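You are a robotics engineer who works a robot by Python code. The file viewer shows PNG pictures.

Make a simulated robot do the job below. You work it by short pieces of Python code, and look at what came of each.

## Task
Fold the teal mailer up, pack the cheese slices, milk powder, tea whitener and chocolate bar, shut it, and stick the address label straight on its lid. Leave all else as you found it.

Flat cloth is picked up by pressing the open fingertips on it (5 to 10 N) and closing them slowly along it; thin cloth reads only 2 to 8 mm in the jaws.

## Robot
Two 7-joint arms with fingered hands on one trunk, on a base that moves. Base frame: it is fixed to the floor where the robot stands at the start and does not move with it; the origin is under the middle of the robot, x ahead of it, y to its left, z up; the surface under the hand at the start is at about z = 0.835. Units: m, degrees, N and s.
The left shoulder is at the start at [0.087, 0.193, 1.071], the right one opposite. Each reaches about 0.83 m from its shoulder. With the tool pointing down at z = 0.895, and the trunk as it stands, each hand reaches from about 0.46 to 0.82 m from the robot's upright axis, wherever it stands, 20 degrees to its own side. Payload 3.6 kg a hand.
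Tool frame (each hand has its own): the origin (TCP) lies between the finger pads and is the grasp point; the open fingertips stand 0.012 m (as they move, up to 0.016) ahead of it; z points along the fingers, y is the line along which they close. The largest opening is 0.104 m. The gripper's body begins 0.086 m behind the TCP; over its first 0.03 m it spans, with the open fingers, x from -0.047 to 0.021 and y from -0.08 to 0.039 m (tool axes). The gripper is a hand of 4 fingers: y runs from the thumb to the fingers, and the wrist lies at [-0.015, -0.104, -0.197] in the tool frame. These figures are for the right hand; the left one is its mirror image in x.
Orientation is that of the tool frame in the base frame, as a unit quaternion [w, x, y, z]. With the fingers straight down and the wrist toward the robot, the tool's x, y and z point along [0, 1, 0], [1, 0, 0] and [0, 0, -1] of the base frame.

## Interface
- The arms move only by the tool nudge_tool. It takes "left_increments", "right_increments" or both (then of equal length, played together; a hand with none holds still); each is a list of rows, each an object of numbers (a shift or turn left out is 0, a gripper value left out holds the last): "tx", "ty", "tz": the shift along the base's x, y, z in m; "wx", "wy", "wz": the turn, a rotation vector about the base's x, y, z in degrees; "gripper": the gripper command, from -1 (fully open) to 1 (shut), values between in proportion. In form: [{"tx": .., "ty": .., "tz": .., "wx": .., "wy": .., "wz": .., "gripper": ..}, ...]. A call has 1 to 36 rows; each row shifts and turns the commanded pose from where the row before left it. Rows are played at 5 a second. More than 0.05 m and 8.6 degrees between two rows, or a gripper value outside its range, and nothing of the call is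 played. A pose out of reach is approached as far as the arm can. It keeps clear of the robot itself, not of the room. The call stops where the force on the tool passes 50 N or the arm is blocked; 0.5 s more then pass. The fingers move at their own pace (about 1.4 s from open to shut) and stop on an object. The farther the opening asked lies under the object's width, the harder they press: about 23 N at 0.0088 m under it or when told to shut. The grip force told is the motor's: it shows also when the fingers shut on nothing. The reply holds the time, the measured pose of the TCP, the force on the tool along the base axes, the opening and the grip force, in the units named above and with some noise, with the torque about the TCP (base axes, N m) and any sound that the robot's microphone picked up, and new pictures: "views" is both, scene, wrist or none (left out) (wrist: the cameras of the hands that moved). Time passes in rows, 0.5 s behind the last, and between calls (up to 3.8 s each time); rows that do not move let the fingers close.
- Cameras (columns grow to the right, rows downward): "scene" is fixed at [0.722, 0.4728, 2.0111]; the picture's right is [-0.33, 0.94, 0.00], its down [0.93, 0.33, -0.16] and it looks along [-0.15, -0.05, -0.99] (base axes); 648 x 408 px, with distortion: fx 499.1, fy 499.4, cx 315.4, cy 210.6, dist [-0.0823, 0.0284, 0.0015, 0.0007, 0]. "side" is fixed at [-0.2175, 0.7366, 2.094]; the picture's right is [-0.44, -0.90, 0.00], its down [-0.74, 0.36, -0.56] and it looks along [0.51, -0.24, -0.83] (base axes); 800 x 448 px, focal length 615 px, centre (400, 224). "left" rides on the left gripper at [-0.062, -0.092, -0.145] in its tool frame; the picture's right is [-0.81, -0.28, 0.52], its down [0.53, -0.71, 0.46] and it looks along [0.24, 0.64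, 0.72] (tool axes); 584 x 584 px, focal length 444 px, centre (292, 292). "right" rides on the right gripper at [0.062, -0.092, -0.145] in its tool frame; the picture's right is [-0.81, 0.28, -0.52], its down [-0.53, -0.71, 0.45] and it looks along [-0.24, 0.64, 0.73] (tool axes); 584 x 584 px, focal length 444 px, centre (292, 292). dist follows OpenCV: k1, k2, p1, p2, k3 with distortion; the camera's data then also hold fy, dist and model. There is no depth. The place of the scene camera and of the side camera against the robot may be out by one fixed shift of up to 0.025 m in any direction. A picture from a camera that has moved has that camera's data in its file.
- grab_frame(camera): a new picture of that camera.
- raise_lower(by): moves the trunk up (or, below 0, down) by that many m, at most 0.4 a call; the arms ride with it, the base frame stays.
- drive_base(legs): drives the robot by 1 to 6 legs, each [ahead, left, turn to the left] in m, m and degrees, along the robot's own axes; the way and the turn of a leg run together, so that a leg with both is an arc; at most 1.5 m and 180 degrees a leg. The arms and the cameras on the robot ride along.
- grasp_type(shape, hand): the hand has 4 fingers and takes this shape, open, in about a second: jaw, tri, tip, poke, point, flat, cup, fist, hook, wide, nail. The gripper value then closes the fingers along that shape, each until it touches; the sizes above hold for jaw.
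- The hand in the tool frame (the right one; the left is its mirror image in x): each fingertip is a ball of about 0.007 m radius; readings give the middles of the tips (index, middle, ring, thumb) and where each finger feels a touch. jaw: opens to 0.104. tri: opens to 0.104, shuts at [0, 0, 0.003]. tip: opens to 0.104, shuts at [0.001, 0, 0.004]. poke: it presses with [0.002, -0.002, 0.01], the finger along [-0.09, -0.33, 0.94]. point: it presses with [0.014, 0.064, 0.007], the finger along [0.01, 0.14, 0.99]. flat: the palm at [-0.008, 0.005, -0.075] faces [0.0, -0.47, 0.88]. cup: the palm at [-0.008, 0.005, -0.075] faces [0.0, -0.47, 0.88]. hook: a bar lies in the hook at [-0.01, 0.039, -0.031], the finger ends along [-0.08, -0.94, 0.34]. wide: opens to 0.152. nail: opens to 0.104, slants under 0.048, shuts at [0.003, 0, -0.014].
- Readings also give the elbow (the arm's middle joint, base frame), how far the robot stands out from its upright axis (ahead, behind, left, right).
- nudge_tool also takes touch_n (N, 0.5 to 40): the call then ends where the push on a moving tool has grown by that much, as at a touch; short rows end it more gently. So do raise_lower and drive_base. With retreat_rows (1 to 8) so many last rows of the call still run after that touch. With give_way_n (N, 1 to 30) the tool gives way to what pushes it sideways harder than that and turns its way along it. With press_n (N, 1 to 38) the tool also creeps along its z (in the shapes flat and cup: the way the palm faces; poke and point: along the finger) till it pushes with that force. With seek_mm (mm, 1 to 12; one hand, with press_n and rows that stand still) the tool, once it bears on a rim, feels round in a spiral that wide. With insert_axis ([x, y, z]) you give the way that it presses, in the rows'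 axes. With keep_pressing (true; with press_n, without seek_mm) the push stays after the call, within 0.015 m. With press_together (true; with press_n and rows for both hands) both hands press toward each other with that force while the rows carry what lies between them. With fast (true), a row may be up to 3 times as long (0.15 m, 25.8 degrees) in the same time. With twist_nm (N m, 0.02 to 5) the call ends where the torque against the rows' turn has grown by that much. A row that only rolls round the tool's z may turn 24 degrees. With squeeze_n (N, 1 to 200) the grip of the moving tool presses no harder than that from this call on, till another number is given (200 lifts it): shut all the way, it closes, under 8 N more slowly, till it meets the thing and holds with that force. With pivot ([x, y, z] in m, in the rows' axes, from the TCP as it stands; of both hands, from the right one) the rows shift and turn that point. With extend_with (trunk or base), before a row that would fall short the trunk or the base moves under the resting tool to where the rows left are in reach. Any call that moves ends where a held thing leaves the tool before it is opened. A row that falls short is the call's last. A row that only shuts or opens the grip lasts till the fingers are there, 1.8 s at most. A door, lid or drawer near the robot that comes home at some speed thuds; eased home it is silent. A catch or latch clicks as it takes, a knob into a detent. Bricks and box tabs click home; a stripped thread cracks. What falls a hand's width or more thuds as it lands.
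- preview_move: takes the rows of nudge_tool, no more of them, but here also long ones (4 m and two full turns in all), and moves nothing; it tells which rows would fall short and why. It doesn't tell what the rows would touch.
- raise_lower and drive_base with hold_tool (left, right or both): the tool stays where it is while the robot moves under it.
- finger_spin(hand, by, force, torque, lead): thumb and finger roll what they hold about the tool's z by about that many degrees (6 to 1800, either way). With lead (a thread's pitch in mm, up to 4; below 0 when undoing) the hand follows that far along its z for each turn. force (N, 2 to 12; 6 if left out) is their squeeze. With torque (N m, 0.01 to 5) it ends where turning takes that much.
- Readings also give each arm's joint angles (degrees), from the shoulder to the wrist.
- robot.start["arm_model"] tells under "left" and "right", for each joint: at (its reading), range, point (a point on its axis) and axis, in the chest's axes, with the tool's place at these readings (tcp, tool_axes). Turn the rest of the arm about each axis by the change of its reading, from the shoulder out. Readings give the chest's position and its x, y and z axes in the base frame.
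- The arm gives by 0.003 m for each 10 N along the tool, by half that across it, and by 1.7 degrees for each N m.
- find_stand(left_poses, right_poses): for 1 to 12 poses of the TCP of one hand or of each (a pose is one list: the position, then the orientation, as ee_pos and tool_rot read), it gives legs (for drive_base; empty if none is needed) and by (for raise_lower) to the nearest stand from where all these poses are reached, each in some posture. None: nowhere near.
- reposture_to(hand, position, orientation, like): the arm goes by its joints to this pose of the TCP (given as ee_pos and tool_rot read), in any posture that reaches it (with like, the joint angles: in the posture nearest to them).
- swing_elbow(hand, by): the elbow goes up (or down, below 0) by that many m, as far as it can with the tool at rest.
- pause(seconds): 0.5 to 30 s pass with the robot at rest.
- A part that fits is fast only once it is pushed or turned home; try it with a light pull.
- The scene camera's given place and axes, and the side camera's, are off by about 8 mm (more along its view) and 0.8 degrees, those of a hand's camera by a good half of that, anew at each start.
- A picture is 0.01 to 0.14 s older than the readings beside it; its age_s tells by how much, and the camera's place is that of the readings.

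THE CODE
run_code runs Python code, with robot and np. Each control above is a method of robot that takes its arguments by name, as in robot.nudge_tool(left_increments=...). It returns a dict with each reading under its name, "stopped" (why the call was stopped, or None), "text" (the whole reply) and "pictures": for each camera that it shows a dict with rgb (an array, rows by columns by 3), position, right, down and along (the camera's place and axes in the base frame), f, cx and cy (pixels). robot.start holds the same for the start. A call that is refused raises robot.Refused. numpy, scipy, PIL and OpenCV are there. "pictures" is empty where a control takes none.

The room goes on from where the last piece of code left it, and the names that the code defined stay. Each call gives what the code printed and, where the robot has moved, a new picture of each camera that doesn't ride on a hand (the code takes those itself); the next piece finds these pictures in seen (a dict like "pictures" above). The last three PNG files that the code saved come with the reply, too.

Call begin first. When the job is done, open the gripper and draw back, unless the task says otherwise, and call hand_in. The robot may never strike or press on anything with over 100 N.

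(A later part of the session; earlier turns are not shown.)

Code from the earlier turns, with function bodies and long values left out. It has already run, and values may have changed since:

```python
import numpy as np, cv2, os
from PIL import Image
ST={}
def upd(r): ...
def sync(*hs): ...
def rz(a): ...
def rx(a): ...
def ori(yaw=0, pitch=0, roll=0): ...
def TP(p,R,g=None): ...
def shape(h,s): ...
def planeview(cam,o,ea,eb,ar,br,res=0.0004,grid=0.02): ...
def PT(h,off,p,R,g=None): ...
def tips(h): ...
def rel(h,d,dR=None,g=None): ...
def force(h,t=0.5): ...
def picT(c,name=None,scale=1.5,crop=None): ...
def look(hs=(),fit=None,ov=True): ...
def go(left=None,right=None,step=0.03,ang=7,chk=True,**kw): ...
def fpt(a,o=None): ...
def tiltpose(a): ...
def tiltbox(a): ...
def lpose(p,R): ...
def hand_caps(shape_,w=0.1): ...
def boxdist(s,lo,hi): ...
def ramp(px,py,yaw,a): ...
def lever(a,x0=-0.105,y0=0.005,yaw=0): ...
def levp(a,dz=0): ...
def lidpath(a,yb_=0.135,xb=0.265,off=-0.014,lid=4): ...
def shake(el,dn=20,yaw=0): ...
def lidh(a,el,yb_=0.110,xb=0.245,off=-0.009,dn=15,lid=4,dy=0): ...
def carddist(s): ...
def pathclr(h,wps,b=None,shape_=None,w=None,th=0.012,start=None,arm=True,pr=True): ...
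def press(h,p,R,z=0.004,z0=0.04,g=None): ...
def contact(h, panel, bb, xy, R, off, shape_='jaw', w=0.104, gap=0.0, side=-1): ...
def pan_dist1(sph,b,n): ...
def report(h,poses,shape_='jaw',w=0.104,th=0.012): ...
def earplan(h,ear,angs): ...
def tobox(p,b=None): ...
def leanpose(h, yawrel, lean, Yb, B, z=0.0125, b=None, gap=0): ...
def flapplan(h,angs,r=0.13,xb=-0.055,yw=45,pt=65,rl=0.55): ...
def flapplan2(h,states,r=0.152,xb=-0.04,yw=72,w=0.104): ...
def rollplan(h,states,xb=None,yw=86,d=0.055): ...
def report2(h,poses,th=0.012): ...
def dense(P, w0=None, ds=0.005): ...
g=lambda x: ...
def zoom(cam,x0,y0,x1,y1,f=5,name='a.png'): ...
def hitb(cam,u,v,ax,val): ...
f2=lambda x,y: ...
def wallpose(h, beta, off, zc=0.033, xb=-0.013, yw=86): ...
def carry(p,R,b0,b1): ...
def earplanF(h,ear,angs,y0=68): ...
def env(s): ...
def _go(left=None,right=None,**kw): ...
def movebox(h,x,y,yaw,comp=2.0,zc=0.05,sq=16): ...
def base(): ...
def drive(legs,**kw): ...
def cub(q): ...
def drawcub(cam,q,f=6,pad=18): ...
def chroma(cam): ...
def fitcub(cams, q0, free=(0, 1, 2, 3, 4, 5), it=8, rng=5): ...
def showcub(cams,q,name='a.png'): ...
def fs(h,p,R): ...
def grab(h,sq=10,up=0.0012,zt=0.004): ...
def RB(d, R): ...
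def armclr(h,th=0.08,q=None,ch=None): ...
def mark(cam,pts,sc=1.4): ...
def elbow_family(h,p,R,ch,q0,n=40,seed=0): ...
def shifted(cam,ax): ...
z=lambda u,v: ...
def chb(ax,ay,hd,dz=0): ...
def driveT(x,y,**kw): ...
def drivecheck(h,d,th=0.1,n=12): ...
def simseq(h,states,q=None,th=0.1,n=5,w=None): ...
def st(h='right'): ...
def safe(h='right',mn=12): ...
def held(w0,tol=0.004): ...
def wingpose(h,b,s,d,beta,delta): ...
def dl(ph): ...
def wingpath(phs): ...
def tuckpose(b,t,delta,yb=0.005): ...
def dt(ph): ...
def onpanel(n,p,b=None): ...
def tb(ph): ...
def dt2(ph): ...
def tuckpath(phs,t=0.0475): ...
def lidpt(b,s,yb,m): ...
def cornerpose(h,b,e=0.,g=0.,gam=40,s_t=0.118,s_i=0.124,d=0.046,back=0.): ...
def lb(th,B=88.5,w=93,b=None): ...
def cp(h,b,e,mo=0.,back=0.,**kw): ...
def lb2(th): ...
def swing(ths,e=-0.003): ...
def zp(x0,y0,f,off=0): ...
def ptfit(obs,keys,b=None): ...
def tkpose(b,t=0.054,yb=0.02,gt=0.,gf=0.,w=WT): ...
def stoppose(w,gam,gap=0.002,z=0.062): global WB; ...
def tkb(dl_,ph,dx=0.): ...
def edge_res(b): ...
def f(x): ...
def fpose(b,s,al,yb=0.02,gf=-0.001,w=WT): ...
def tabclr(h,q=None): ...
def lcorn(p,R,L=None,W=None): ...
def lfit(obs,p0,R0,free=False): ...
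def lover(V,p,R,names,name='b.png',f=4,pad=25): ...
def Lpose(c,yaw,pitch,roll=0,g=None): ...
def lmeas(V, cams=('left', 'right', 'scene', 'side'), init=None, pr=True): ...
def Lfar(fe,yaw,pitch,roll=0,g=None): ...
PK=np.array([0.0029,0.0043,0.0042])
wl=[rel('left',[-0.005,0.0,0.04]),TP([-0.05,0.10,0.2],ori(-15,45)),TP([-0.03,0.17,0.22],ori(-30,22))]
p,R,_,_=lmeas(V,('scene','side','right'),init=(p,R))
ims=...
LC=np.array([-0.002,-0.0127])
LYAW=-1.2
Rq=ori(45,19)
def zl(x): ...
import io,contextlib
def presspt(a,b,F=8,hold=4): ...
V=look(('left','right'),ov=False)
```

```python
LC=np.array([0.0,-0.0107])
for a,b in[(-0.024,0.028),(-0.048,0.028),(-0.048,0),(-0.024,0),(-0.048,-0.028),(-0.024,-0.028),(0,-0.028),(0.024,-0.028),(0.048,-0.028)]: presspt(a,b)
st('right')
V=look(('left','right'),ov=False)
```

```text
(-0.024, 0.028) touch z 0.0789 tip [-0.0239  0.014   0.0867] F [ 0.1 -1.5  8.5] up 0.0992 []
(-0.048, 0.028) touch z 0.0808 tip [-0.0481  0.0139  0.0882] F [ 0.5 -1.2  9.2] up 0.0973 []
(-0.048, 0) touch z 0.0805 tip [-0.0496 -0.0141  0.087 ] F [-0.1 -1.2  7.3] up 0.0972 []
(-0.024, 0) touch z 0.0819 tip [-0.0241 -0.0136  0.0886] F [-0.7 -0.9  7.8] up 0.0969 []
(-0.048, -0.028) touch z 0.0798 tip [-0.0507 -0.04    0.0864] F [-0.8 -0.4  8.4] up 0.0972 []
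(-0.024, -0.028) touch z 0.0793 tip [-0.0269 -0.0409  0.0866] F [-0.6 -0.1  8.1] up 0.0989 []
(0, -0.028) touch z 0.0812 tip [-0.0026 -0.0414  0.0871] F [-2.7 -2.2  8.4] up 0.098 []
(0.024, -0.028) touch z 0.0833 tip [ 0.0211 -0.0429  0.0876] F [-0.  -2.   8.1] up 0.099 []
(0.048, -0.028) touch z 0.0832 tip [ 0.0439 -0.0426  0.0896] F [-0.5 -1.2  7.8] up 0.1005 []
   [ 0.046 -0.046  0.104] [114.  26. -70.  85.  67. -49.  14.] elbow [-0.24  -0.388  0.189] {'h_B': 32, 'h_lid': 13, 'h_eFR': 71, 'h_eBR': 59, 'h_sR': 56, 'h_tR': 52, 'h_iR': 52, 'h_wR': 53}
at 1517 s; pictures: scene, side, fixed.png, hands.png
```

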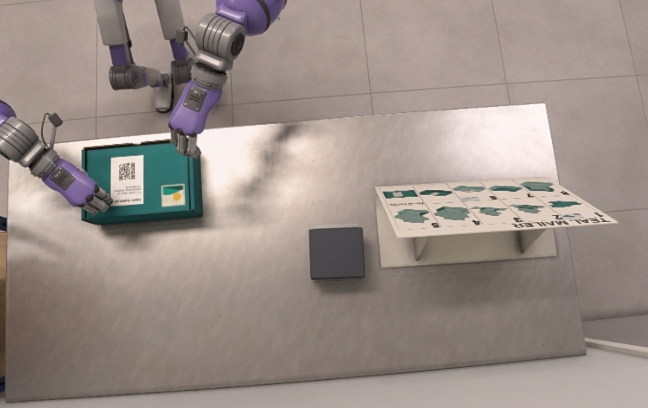

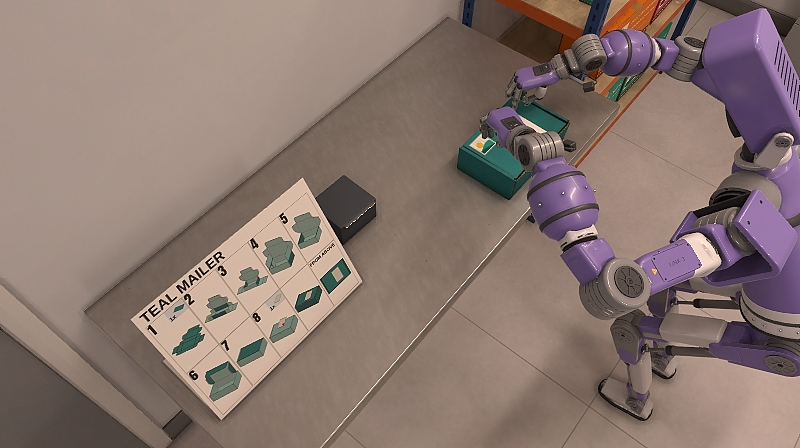

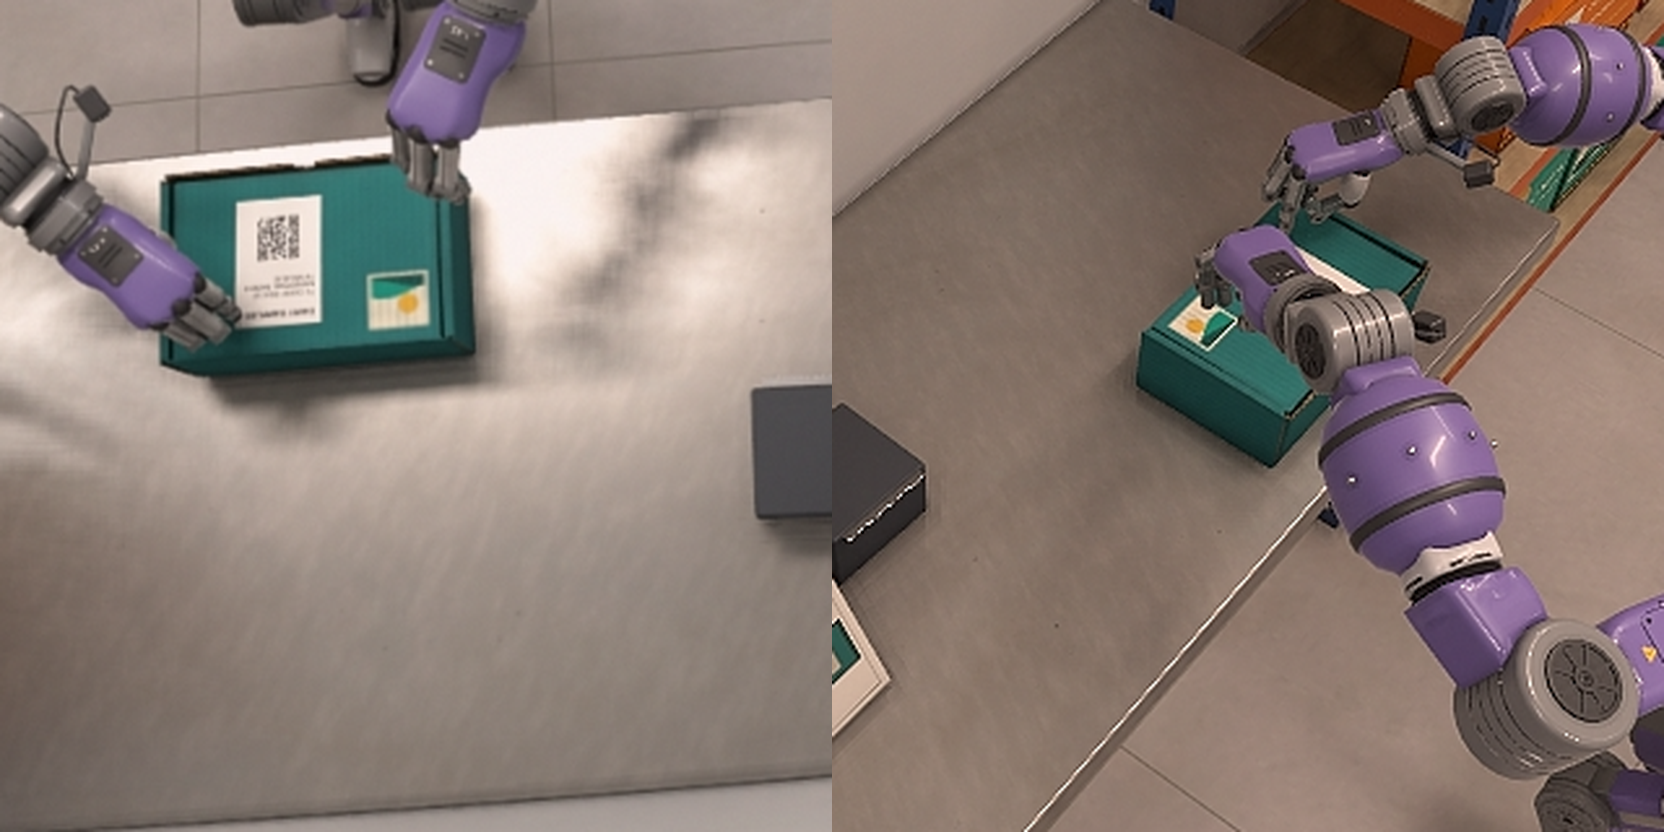

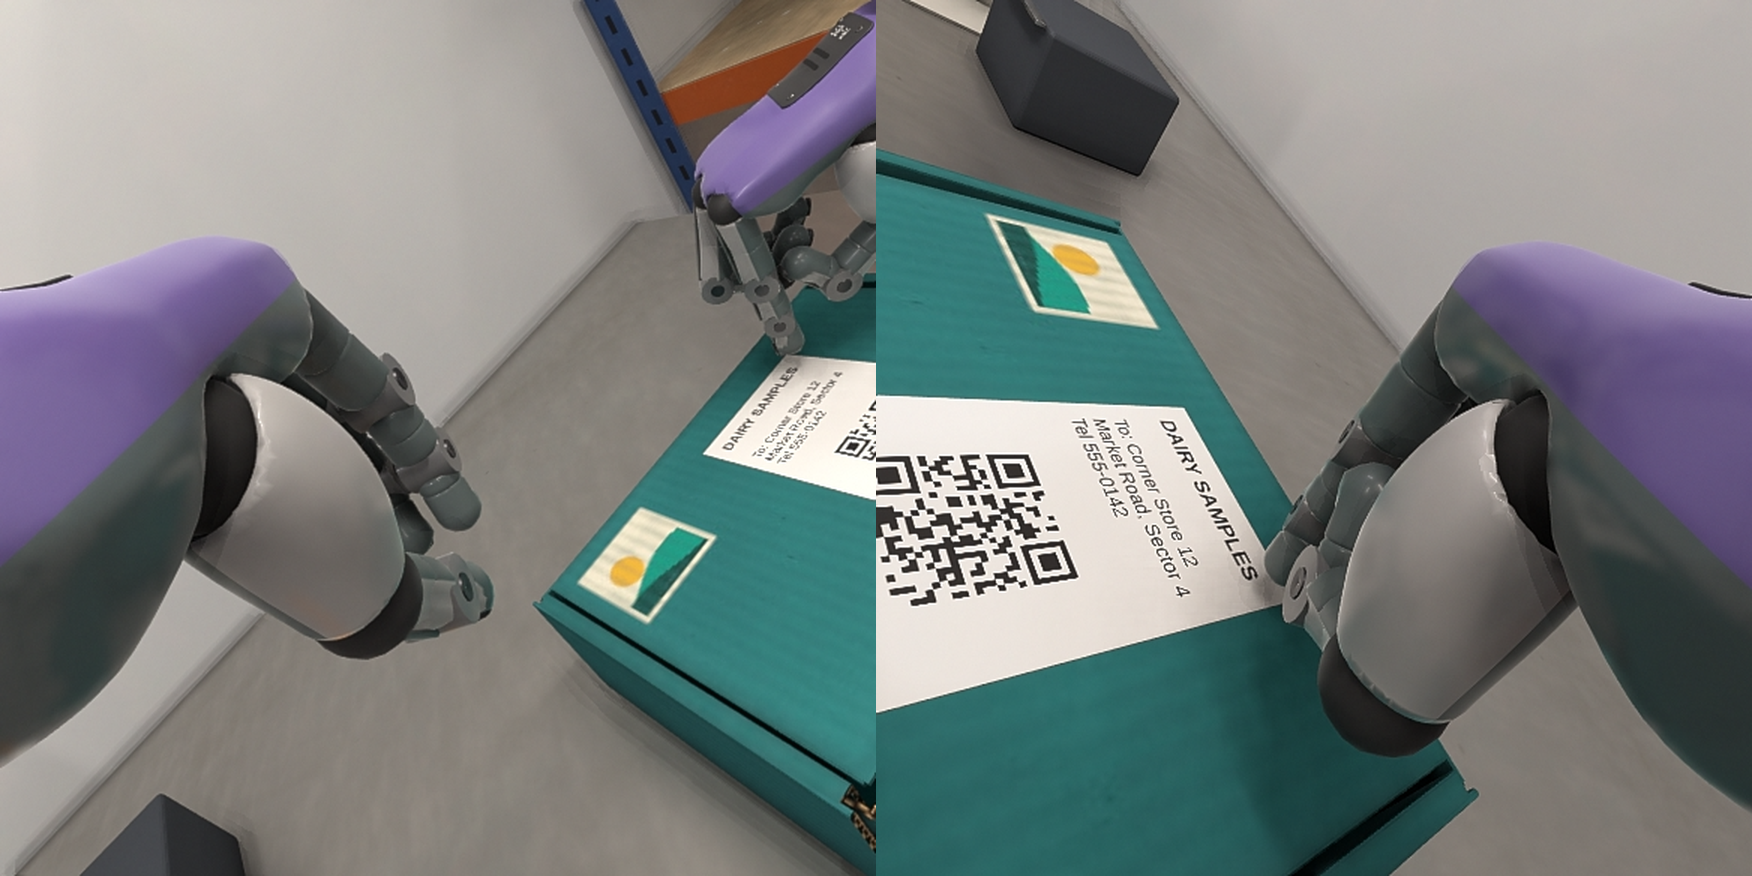

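```python
xy=np.array([-0.035,-0.003]);z=zl(xy[0])+0.007
go(right=PT('right',PK,[*xy,z+0.01],Rq),step=0.012,quiet=True,still=1)
A={c:picT(c) for c in('scene','left','right')}
go(right=PT('right',PK,[*xy,z-0.005],Rq),step=0.002,touch_n=1.0,quiet=True)
go(right=rel('right',[0,0,0]),still=3,press_n=2.5)
for i in range(3):
    go(right=rel('right',[0,-0.004,0]),step=0.001,press_n=2.5,still=0);print(force('right').round(1),tips('right')[0].round(4))
go(right=rel('right',[0,0,0.016]),step=0.006,quiet=True);sync()
go(right=PT('right',PK,[*xy,z+0.01],Rq),step=0.012,quiet=True,still=1)
B={c:picT(c) for c in('scene','left','right')}
Image.fromarray(np.vstack([np.hstack([W['left']['rgb'],W['right']['rgb']]) for W in(A,B)])).save('a.png')
```

```text
t=1521.3 stopped=stopped in row 7 (right hand): the force on the tool changed by as much as was asked; the commanded pose now lies on the row's line, as far along as the tool got
  right T=[-0.0374 -0.0092  0.0897] F=[-1.8 -0.1  0.7] w=0.0000 gf=0.0
  # right_touch: [[0.0027, -0.0002, 0.01], -, -, -]
  # stopped in row 7 (right hand): the force on the tool changed by as much as was asked; the commanded pose now lies on the row's line, as far along as the tool got
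t=1522.3 stopped=None
  right T=[-0.0375 -0.0091  0.0895] F=[-0.1 -0.4  2.4] w=0.0000 gf=0.2
  # right_touch: [[0.0044, 0.0038, 0.0116], -, -, -]
t=1523.7 stopped=None
  right T=[-0.0362 -0.0127  0.0902] F=[-0.3  0.9  3.3] w=0.0000 gf=0.0
  # right_touch: [[0.0053, 0.004, 0.0108], -, -, -]
[0.1 1.2 2.9] [-0.0364 -0.0103  0.0874]
t=1525.1 stopped=None
  right T=[-0.038  -0.0164  0.0902] F=[-0.2  1.   2.4] w=0.0000 gf=0.1
  # right_touch: [[0.0037, 0.0022, 0.0095], -, -, -]
[0.  1.2 2.5] [-0.039  -0.0141  0.0882]
t=1526.8 stopped=None
  right T=[-0.0375 -0.0221  0.0898] F=[-0.4  1.2  2.5] w=0.0000 gf=0.1
  # right_touch: [[0.004, -0.0002, 0.0088], -, -, -]
[-0.4  0.4  3. ] [-0.0388 -0.0212  0.0866]
at 1529 s; pictures: scene, side, a.png
```

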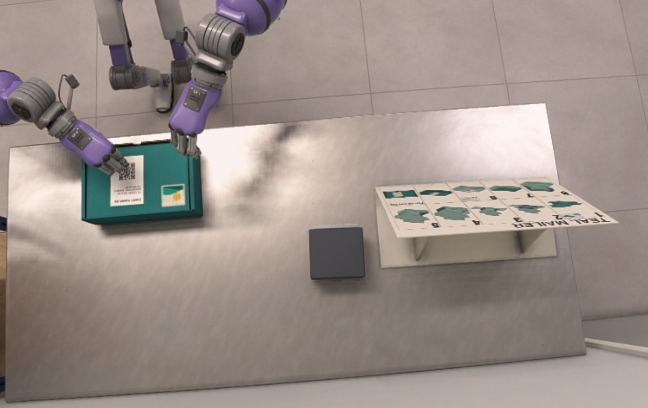

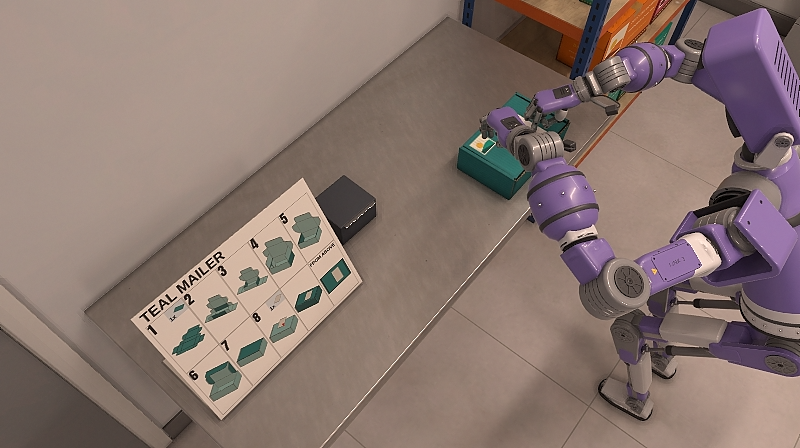

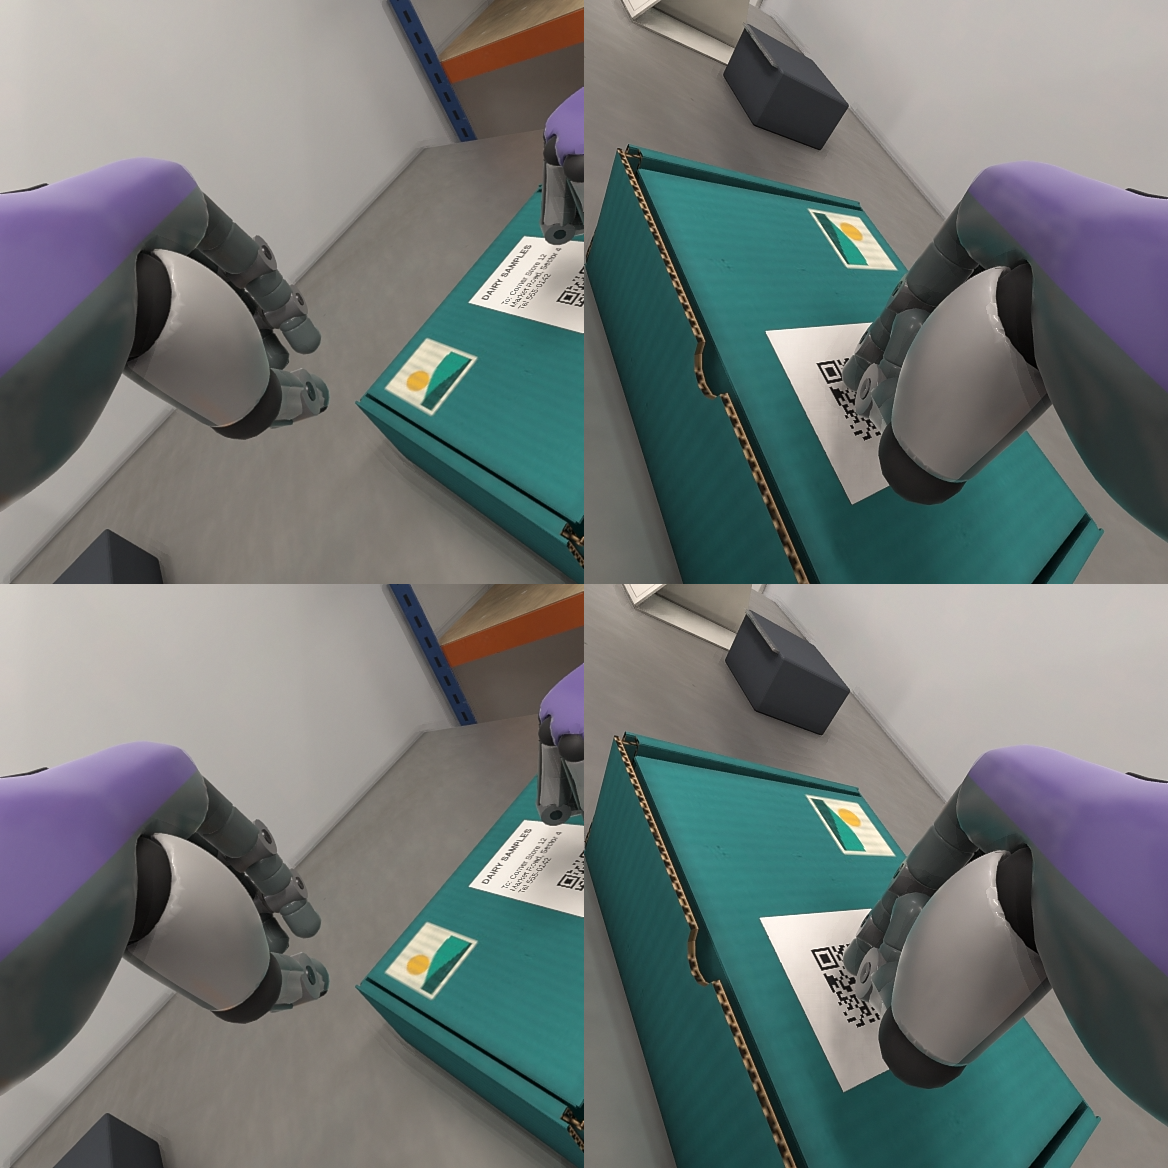

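```python
def LPt(a,b,dz=0):
    xy=LC+rz(LYAW).apply([a,b,0])[:2];return np.array([*xy,zl(xy[0])+0.007+dz])
def stroke(pts,F=6):
    with contextlib.redirect_stdout(io.StringIO()) as f:
        go(right=PT('right',PK,LPt(*pts[0],0.008),Rq),step=0.012,quiet=True)
        go(right=PT('right',PK,LPt(*pts[0],-0.005),Rq),step=0.002,touch_n=1.5,quiet=True)
        go(right=rel('right',[0,0,0]),still=3,press_n=F,quiet=True)
        Fs=[]
        for p0,p1 in zip(pts[:-1],pts[1:]):
            go(right=rel('right',LPt(*p1)-LPt(*p0)),step=0.005,press_n=F,quiet=True);Fs.append(force('right').round(1).tolist())
        t=tips('right')[0]
        go(right=rel('right',[0,0,0.016]),step=0.006,quiet=True);sync()
    print(pts,Fs,t.round(4),tips('right')[0][2].round(4),[l for l in f.getvalue().split('\n') if 'heard' in l or 'sound' in l])
stroke([(-0.048,0),(0,0),(0.05,0)])
B={c:picT(c) for c in('scene','left','right')}
print(np.abs(B['left']['rgb'][330:440,350:480].astype(int)-A['left']['rgb'][330:440,350:480]).mean())
Image.fromarray(np.hstack([B['left']['rgb'],B['right']['rgb']])).save('a.png')
```

```text
[(-0.048, 0), (0, 0), (0.05, 0)] [[-1.9, 0.9, 5.4], [-1.9, 0.9, 5.7]] [ 0.0481 -0.0148  0.0902] 0.1015 []
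3.5156643356643356
at 1540 s; pictures: scene, side, a.png
```

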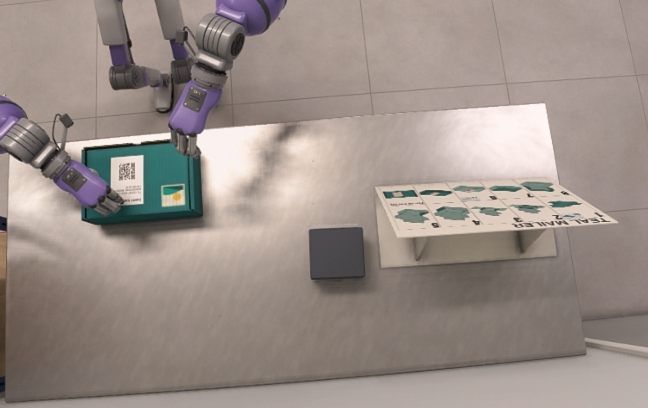

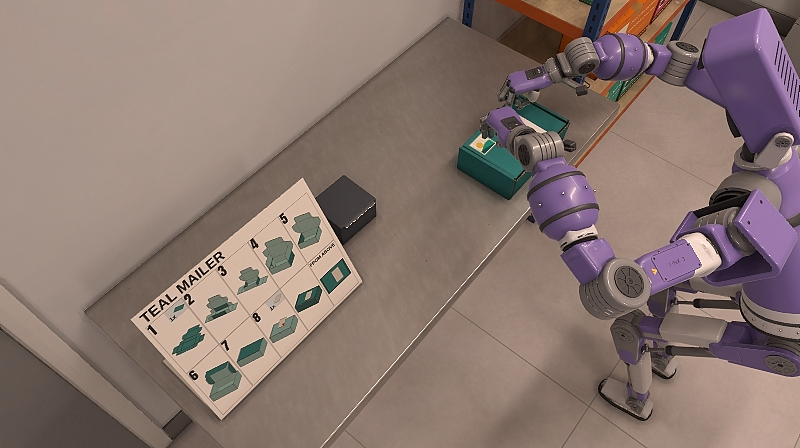

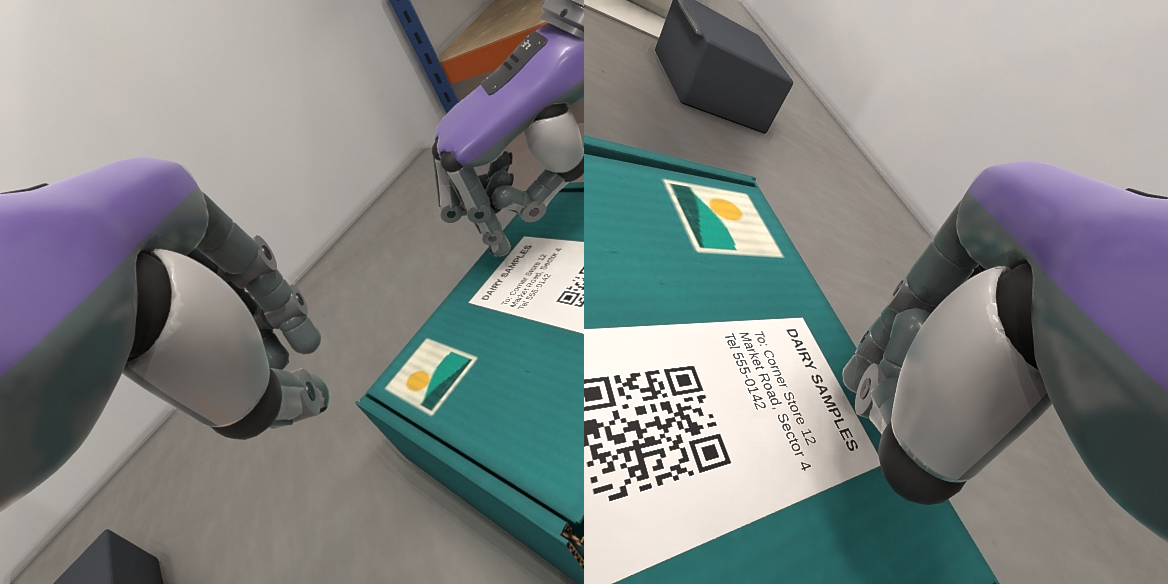

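```python
stroke([(0.05,0.015),(-0.05,0.015),(-0.05,0.031),(0.05,0.031)])
stroke([(0.05,-0.015),(-0.05,-0.015),(-0.05,-0.031),(0.05,-0.031)])
go(right=[rel('right',[0,-0.01,0.04]),TP([0.0,-0.10,0.2],ori(40,12))],left=TP([-0.04,0.2,0.22],ori(-20,15)),step=0.02,still=2);st('right');st('left')
V=look(('left','right'),ov=False)
p,R,_,_=lmeas(V,('scene','right'),init=(p,R))
ims=[planeview(V[n],[0,0,0.082],[0,-1,0],[-1,0,0],(-0.16,0.14),(-0.11,0.11),0.0004) for n in('scene','side','right','left')]
Image.fromarray(np.vstack([np.hstack(ims[:2]),np.hstack(ims[2:])])).save('a.png')
```

```text
[(0.05, 0.015), (-0.05, 0.015), (-0.05, 0.031), (0.05, 0.031)] [[1.9, -1.0, 7.2], [0.3, -2.5, 6.4], [-2.5, -0.6, 5.5]] [0.0401 0.0091 0.0911] 0.102 []
[(0.05, -0.015), (-0.05, -0.015), (-0.05, -0.031), (0.05, -0.031)] [[3.0, -0.2, 6.9], [-0.9, 1.1, 5.8], [-2.2, -0.4, 4.9]] [ 0.0471 -0.0426  0.0895] 0.103 []
t=1576.8 stopped=None
  left T=[-0.0408  0.2015  0.2182] F=[0.3 0.2 0. ] w=0.0103 gf=0.1
  right T=[-2.000e-04 -9.900e-02  2.012e-01] F=[-0.3  0.  -0. ] w=0.0000 gf=0.2
   [-0.    -0.099  0.201] [120.  30. -58.  93.  70. -74.  19.] elbow [-0.243 -0.409  0.231] {}
   [-0.041  0.202  0.218] [150.  72. -93. 105.  90. -58.  16.] elbow [-0.419  0.397  0.287] {}
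label [-0.0034 -0.0121  0.0819] [-0.7 -0.7  0.1] n {'scene': 54, 'right': 50} med 0.23 | in tool: NE [-0.2068  0.0164  0.1465] [ 54.9 -66.4 -52.1]
at 1577 s; pictures: scene, side, fixed.png, hands.png, a.png
```

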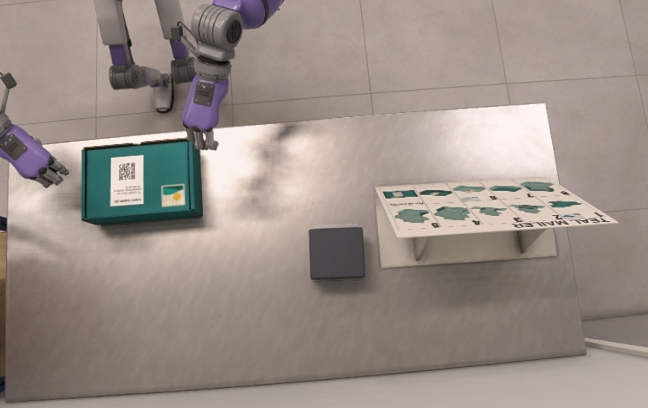

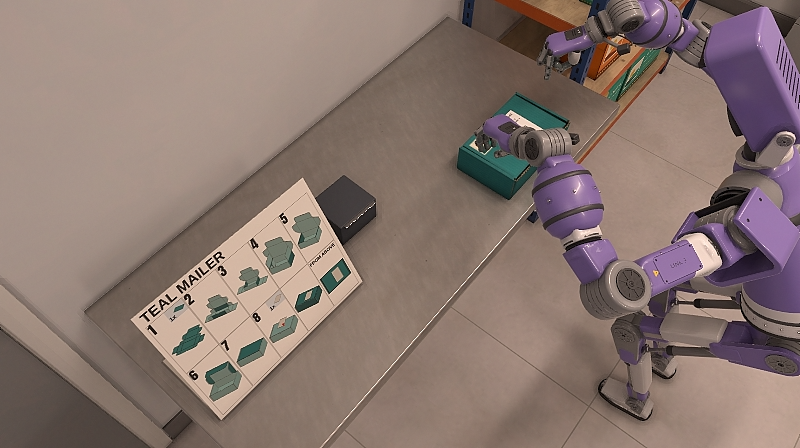

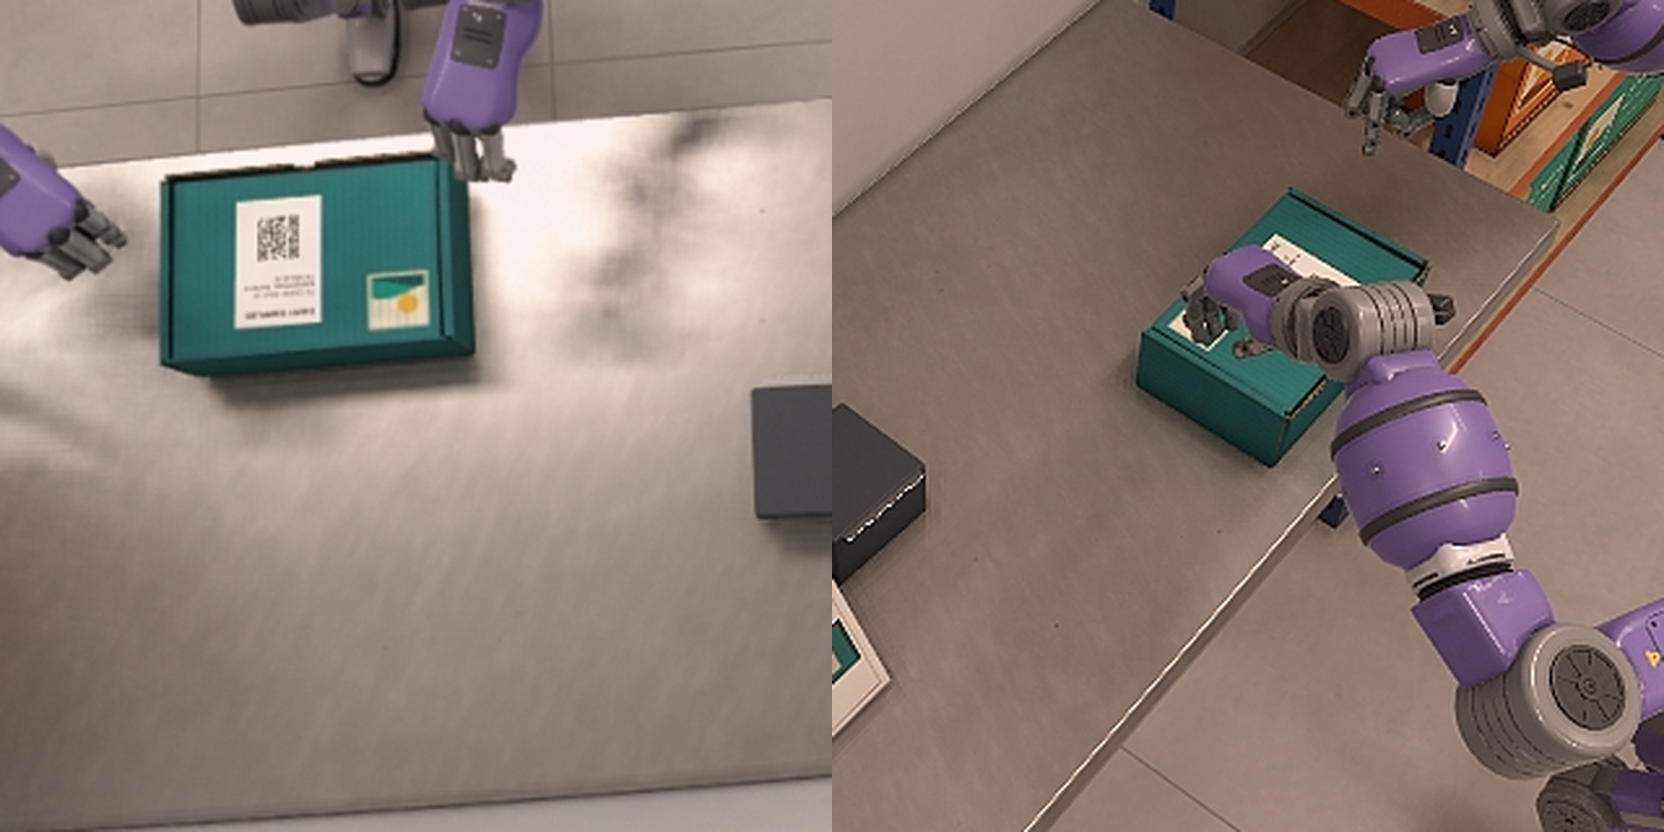

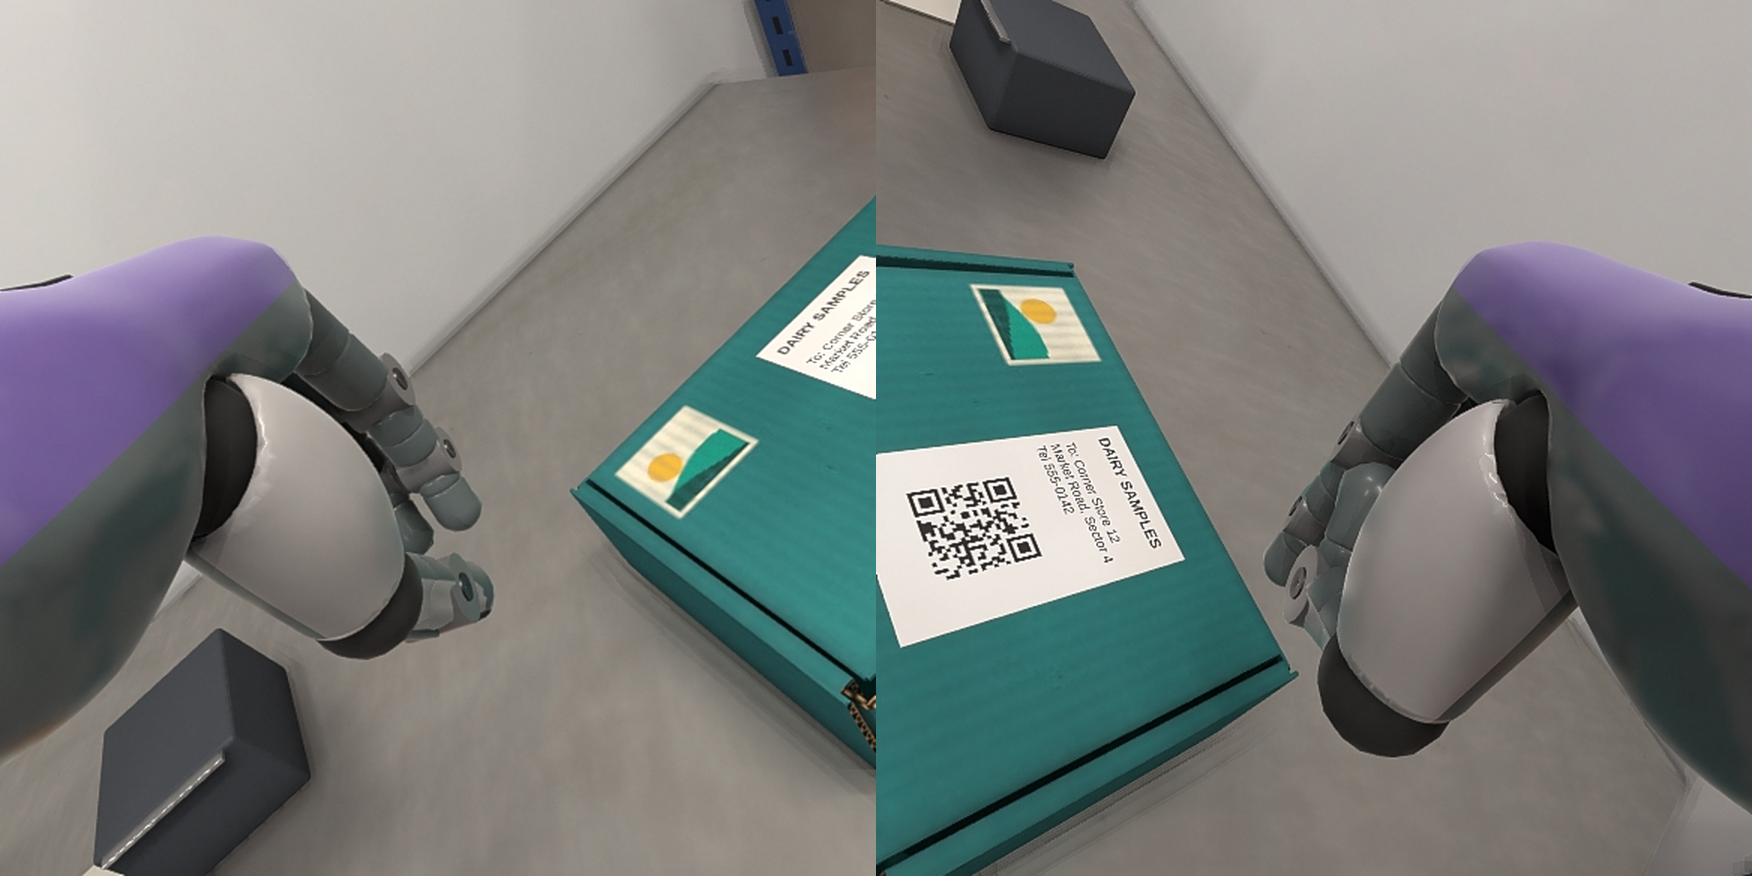

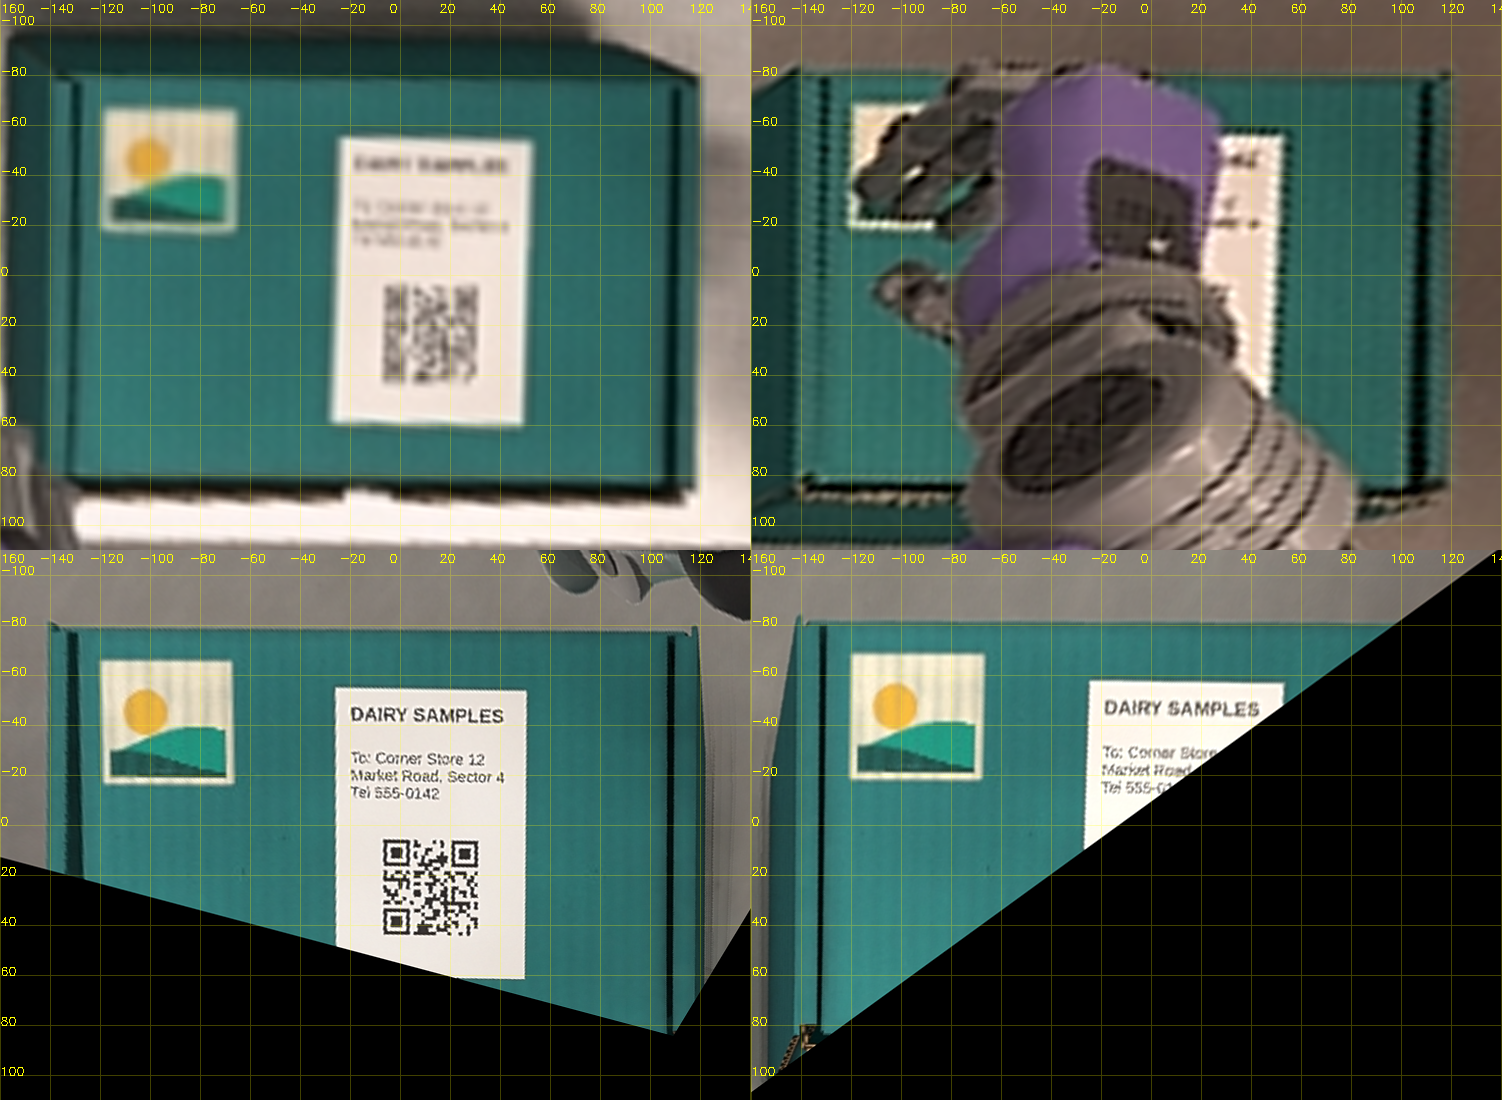

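```python
shape('right','jaw');sync()
go(left=rel('left',[0,0,0.02],g=-1),right=rel('right',[0,0,0.04],g=-1),step=0.02,still=5)
r=driveT(-0.77,-0.06);sync()
r=upd(robot.pause(seconds=10));print(ST['left_grip_width'],ST['right_grip_width'],[l for l in r['text'].split('\n') if 'heard' in l])
V=look(('left','right'),ov=False)
S0=robot.start['pictures']
Image.fromarray(np.vstack([np.hstack([cv2.resize(W['scene']['rgb'],(711,448)),W['side']['rgb']]) for W in(S0,V)])).save('a.png')
```

```text
!! left off by [ 0.0002 -0.001   0.003 ], 0.0 deg
t=1579.3 stopped=None
  left T=[-0.0405  0.2005  0.2417] F=[-0.  -0.  -0.1] w=0.1018 gf=0.1
  right T=[ 1.000e-04 -9.920e-02  2.398e-01] F=[-0.2  0.1 -0.1] w=0.1039 gf=0.0
stopped None base (array([-0.76625552, -0.06451056]), 0.3999999999999986) ['stands out: [0.69, 0.284, 0.542, 0.393]']
0.0997 0.1039 []
at 1591 s; pictures: scene, side, fixed.png, hands.png, a.png
```

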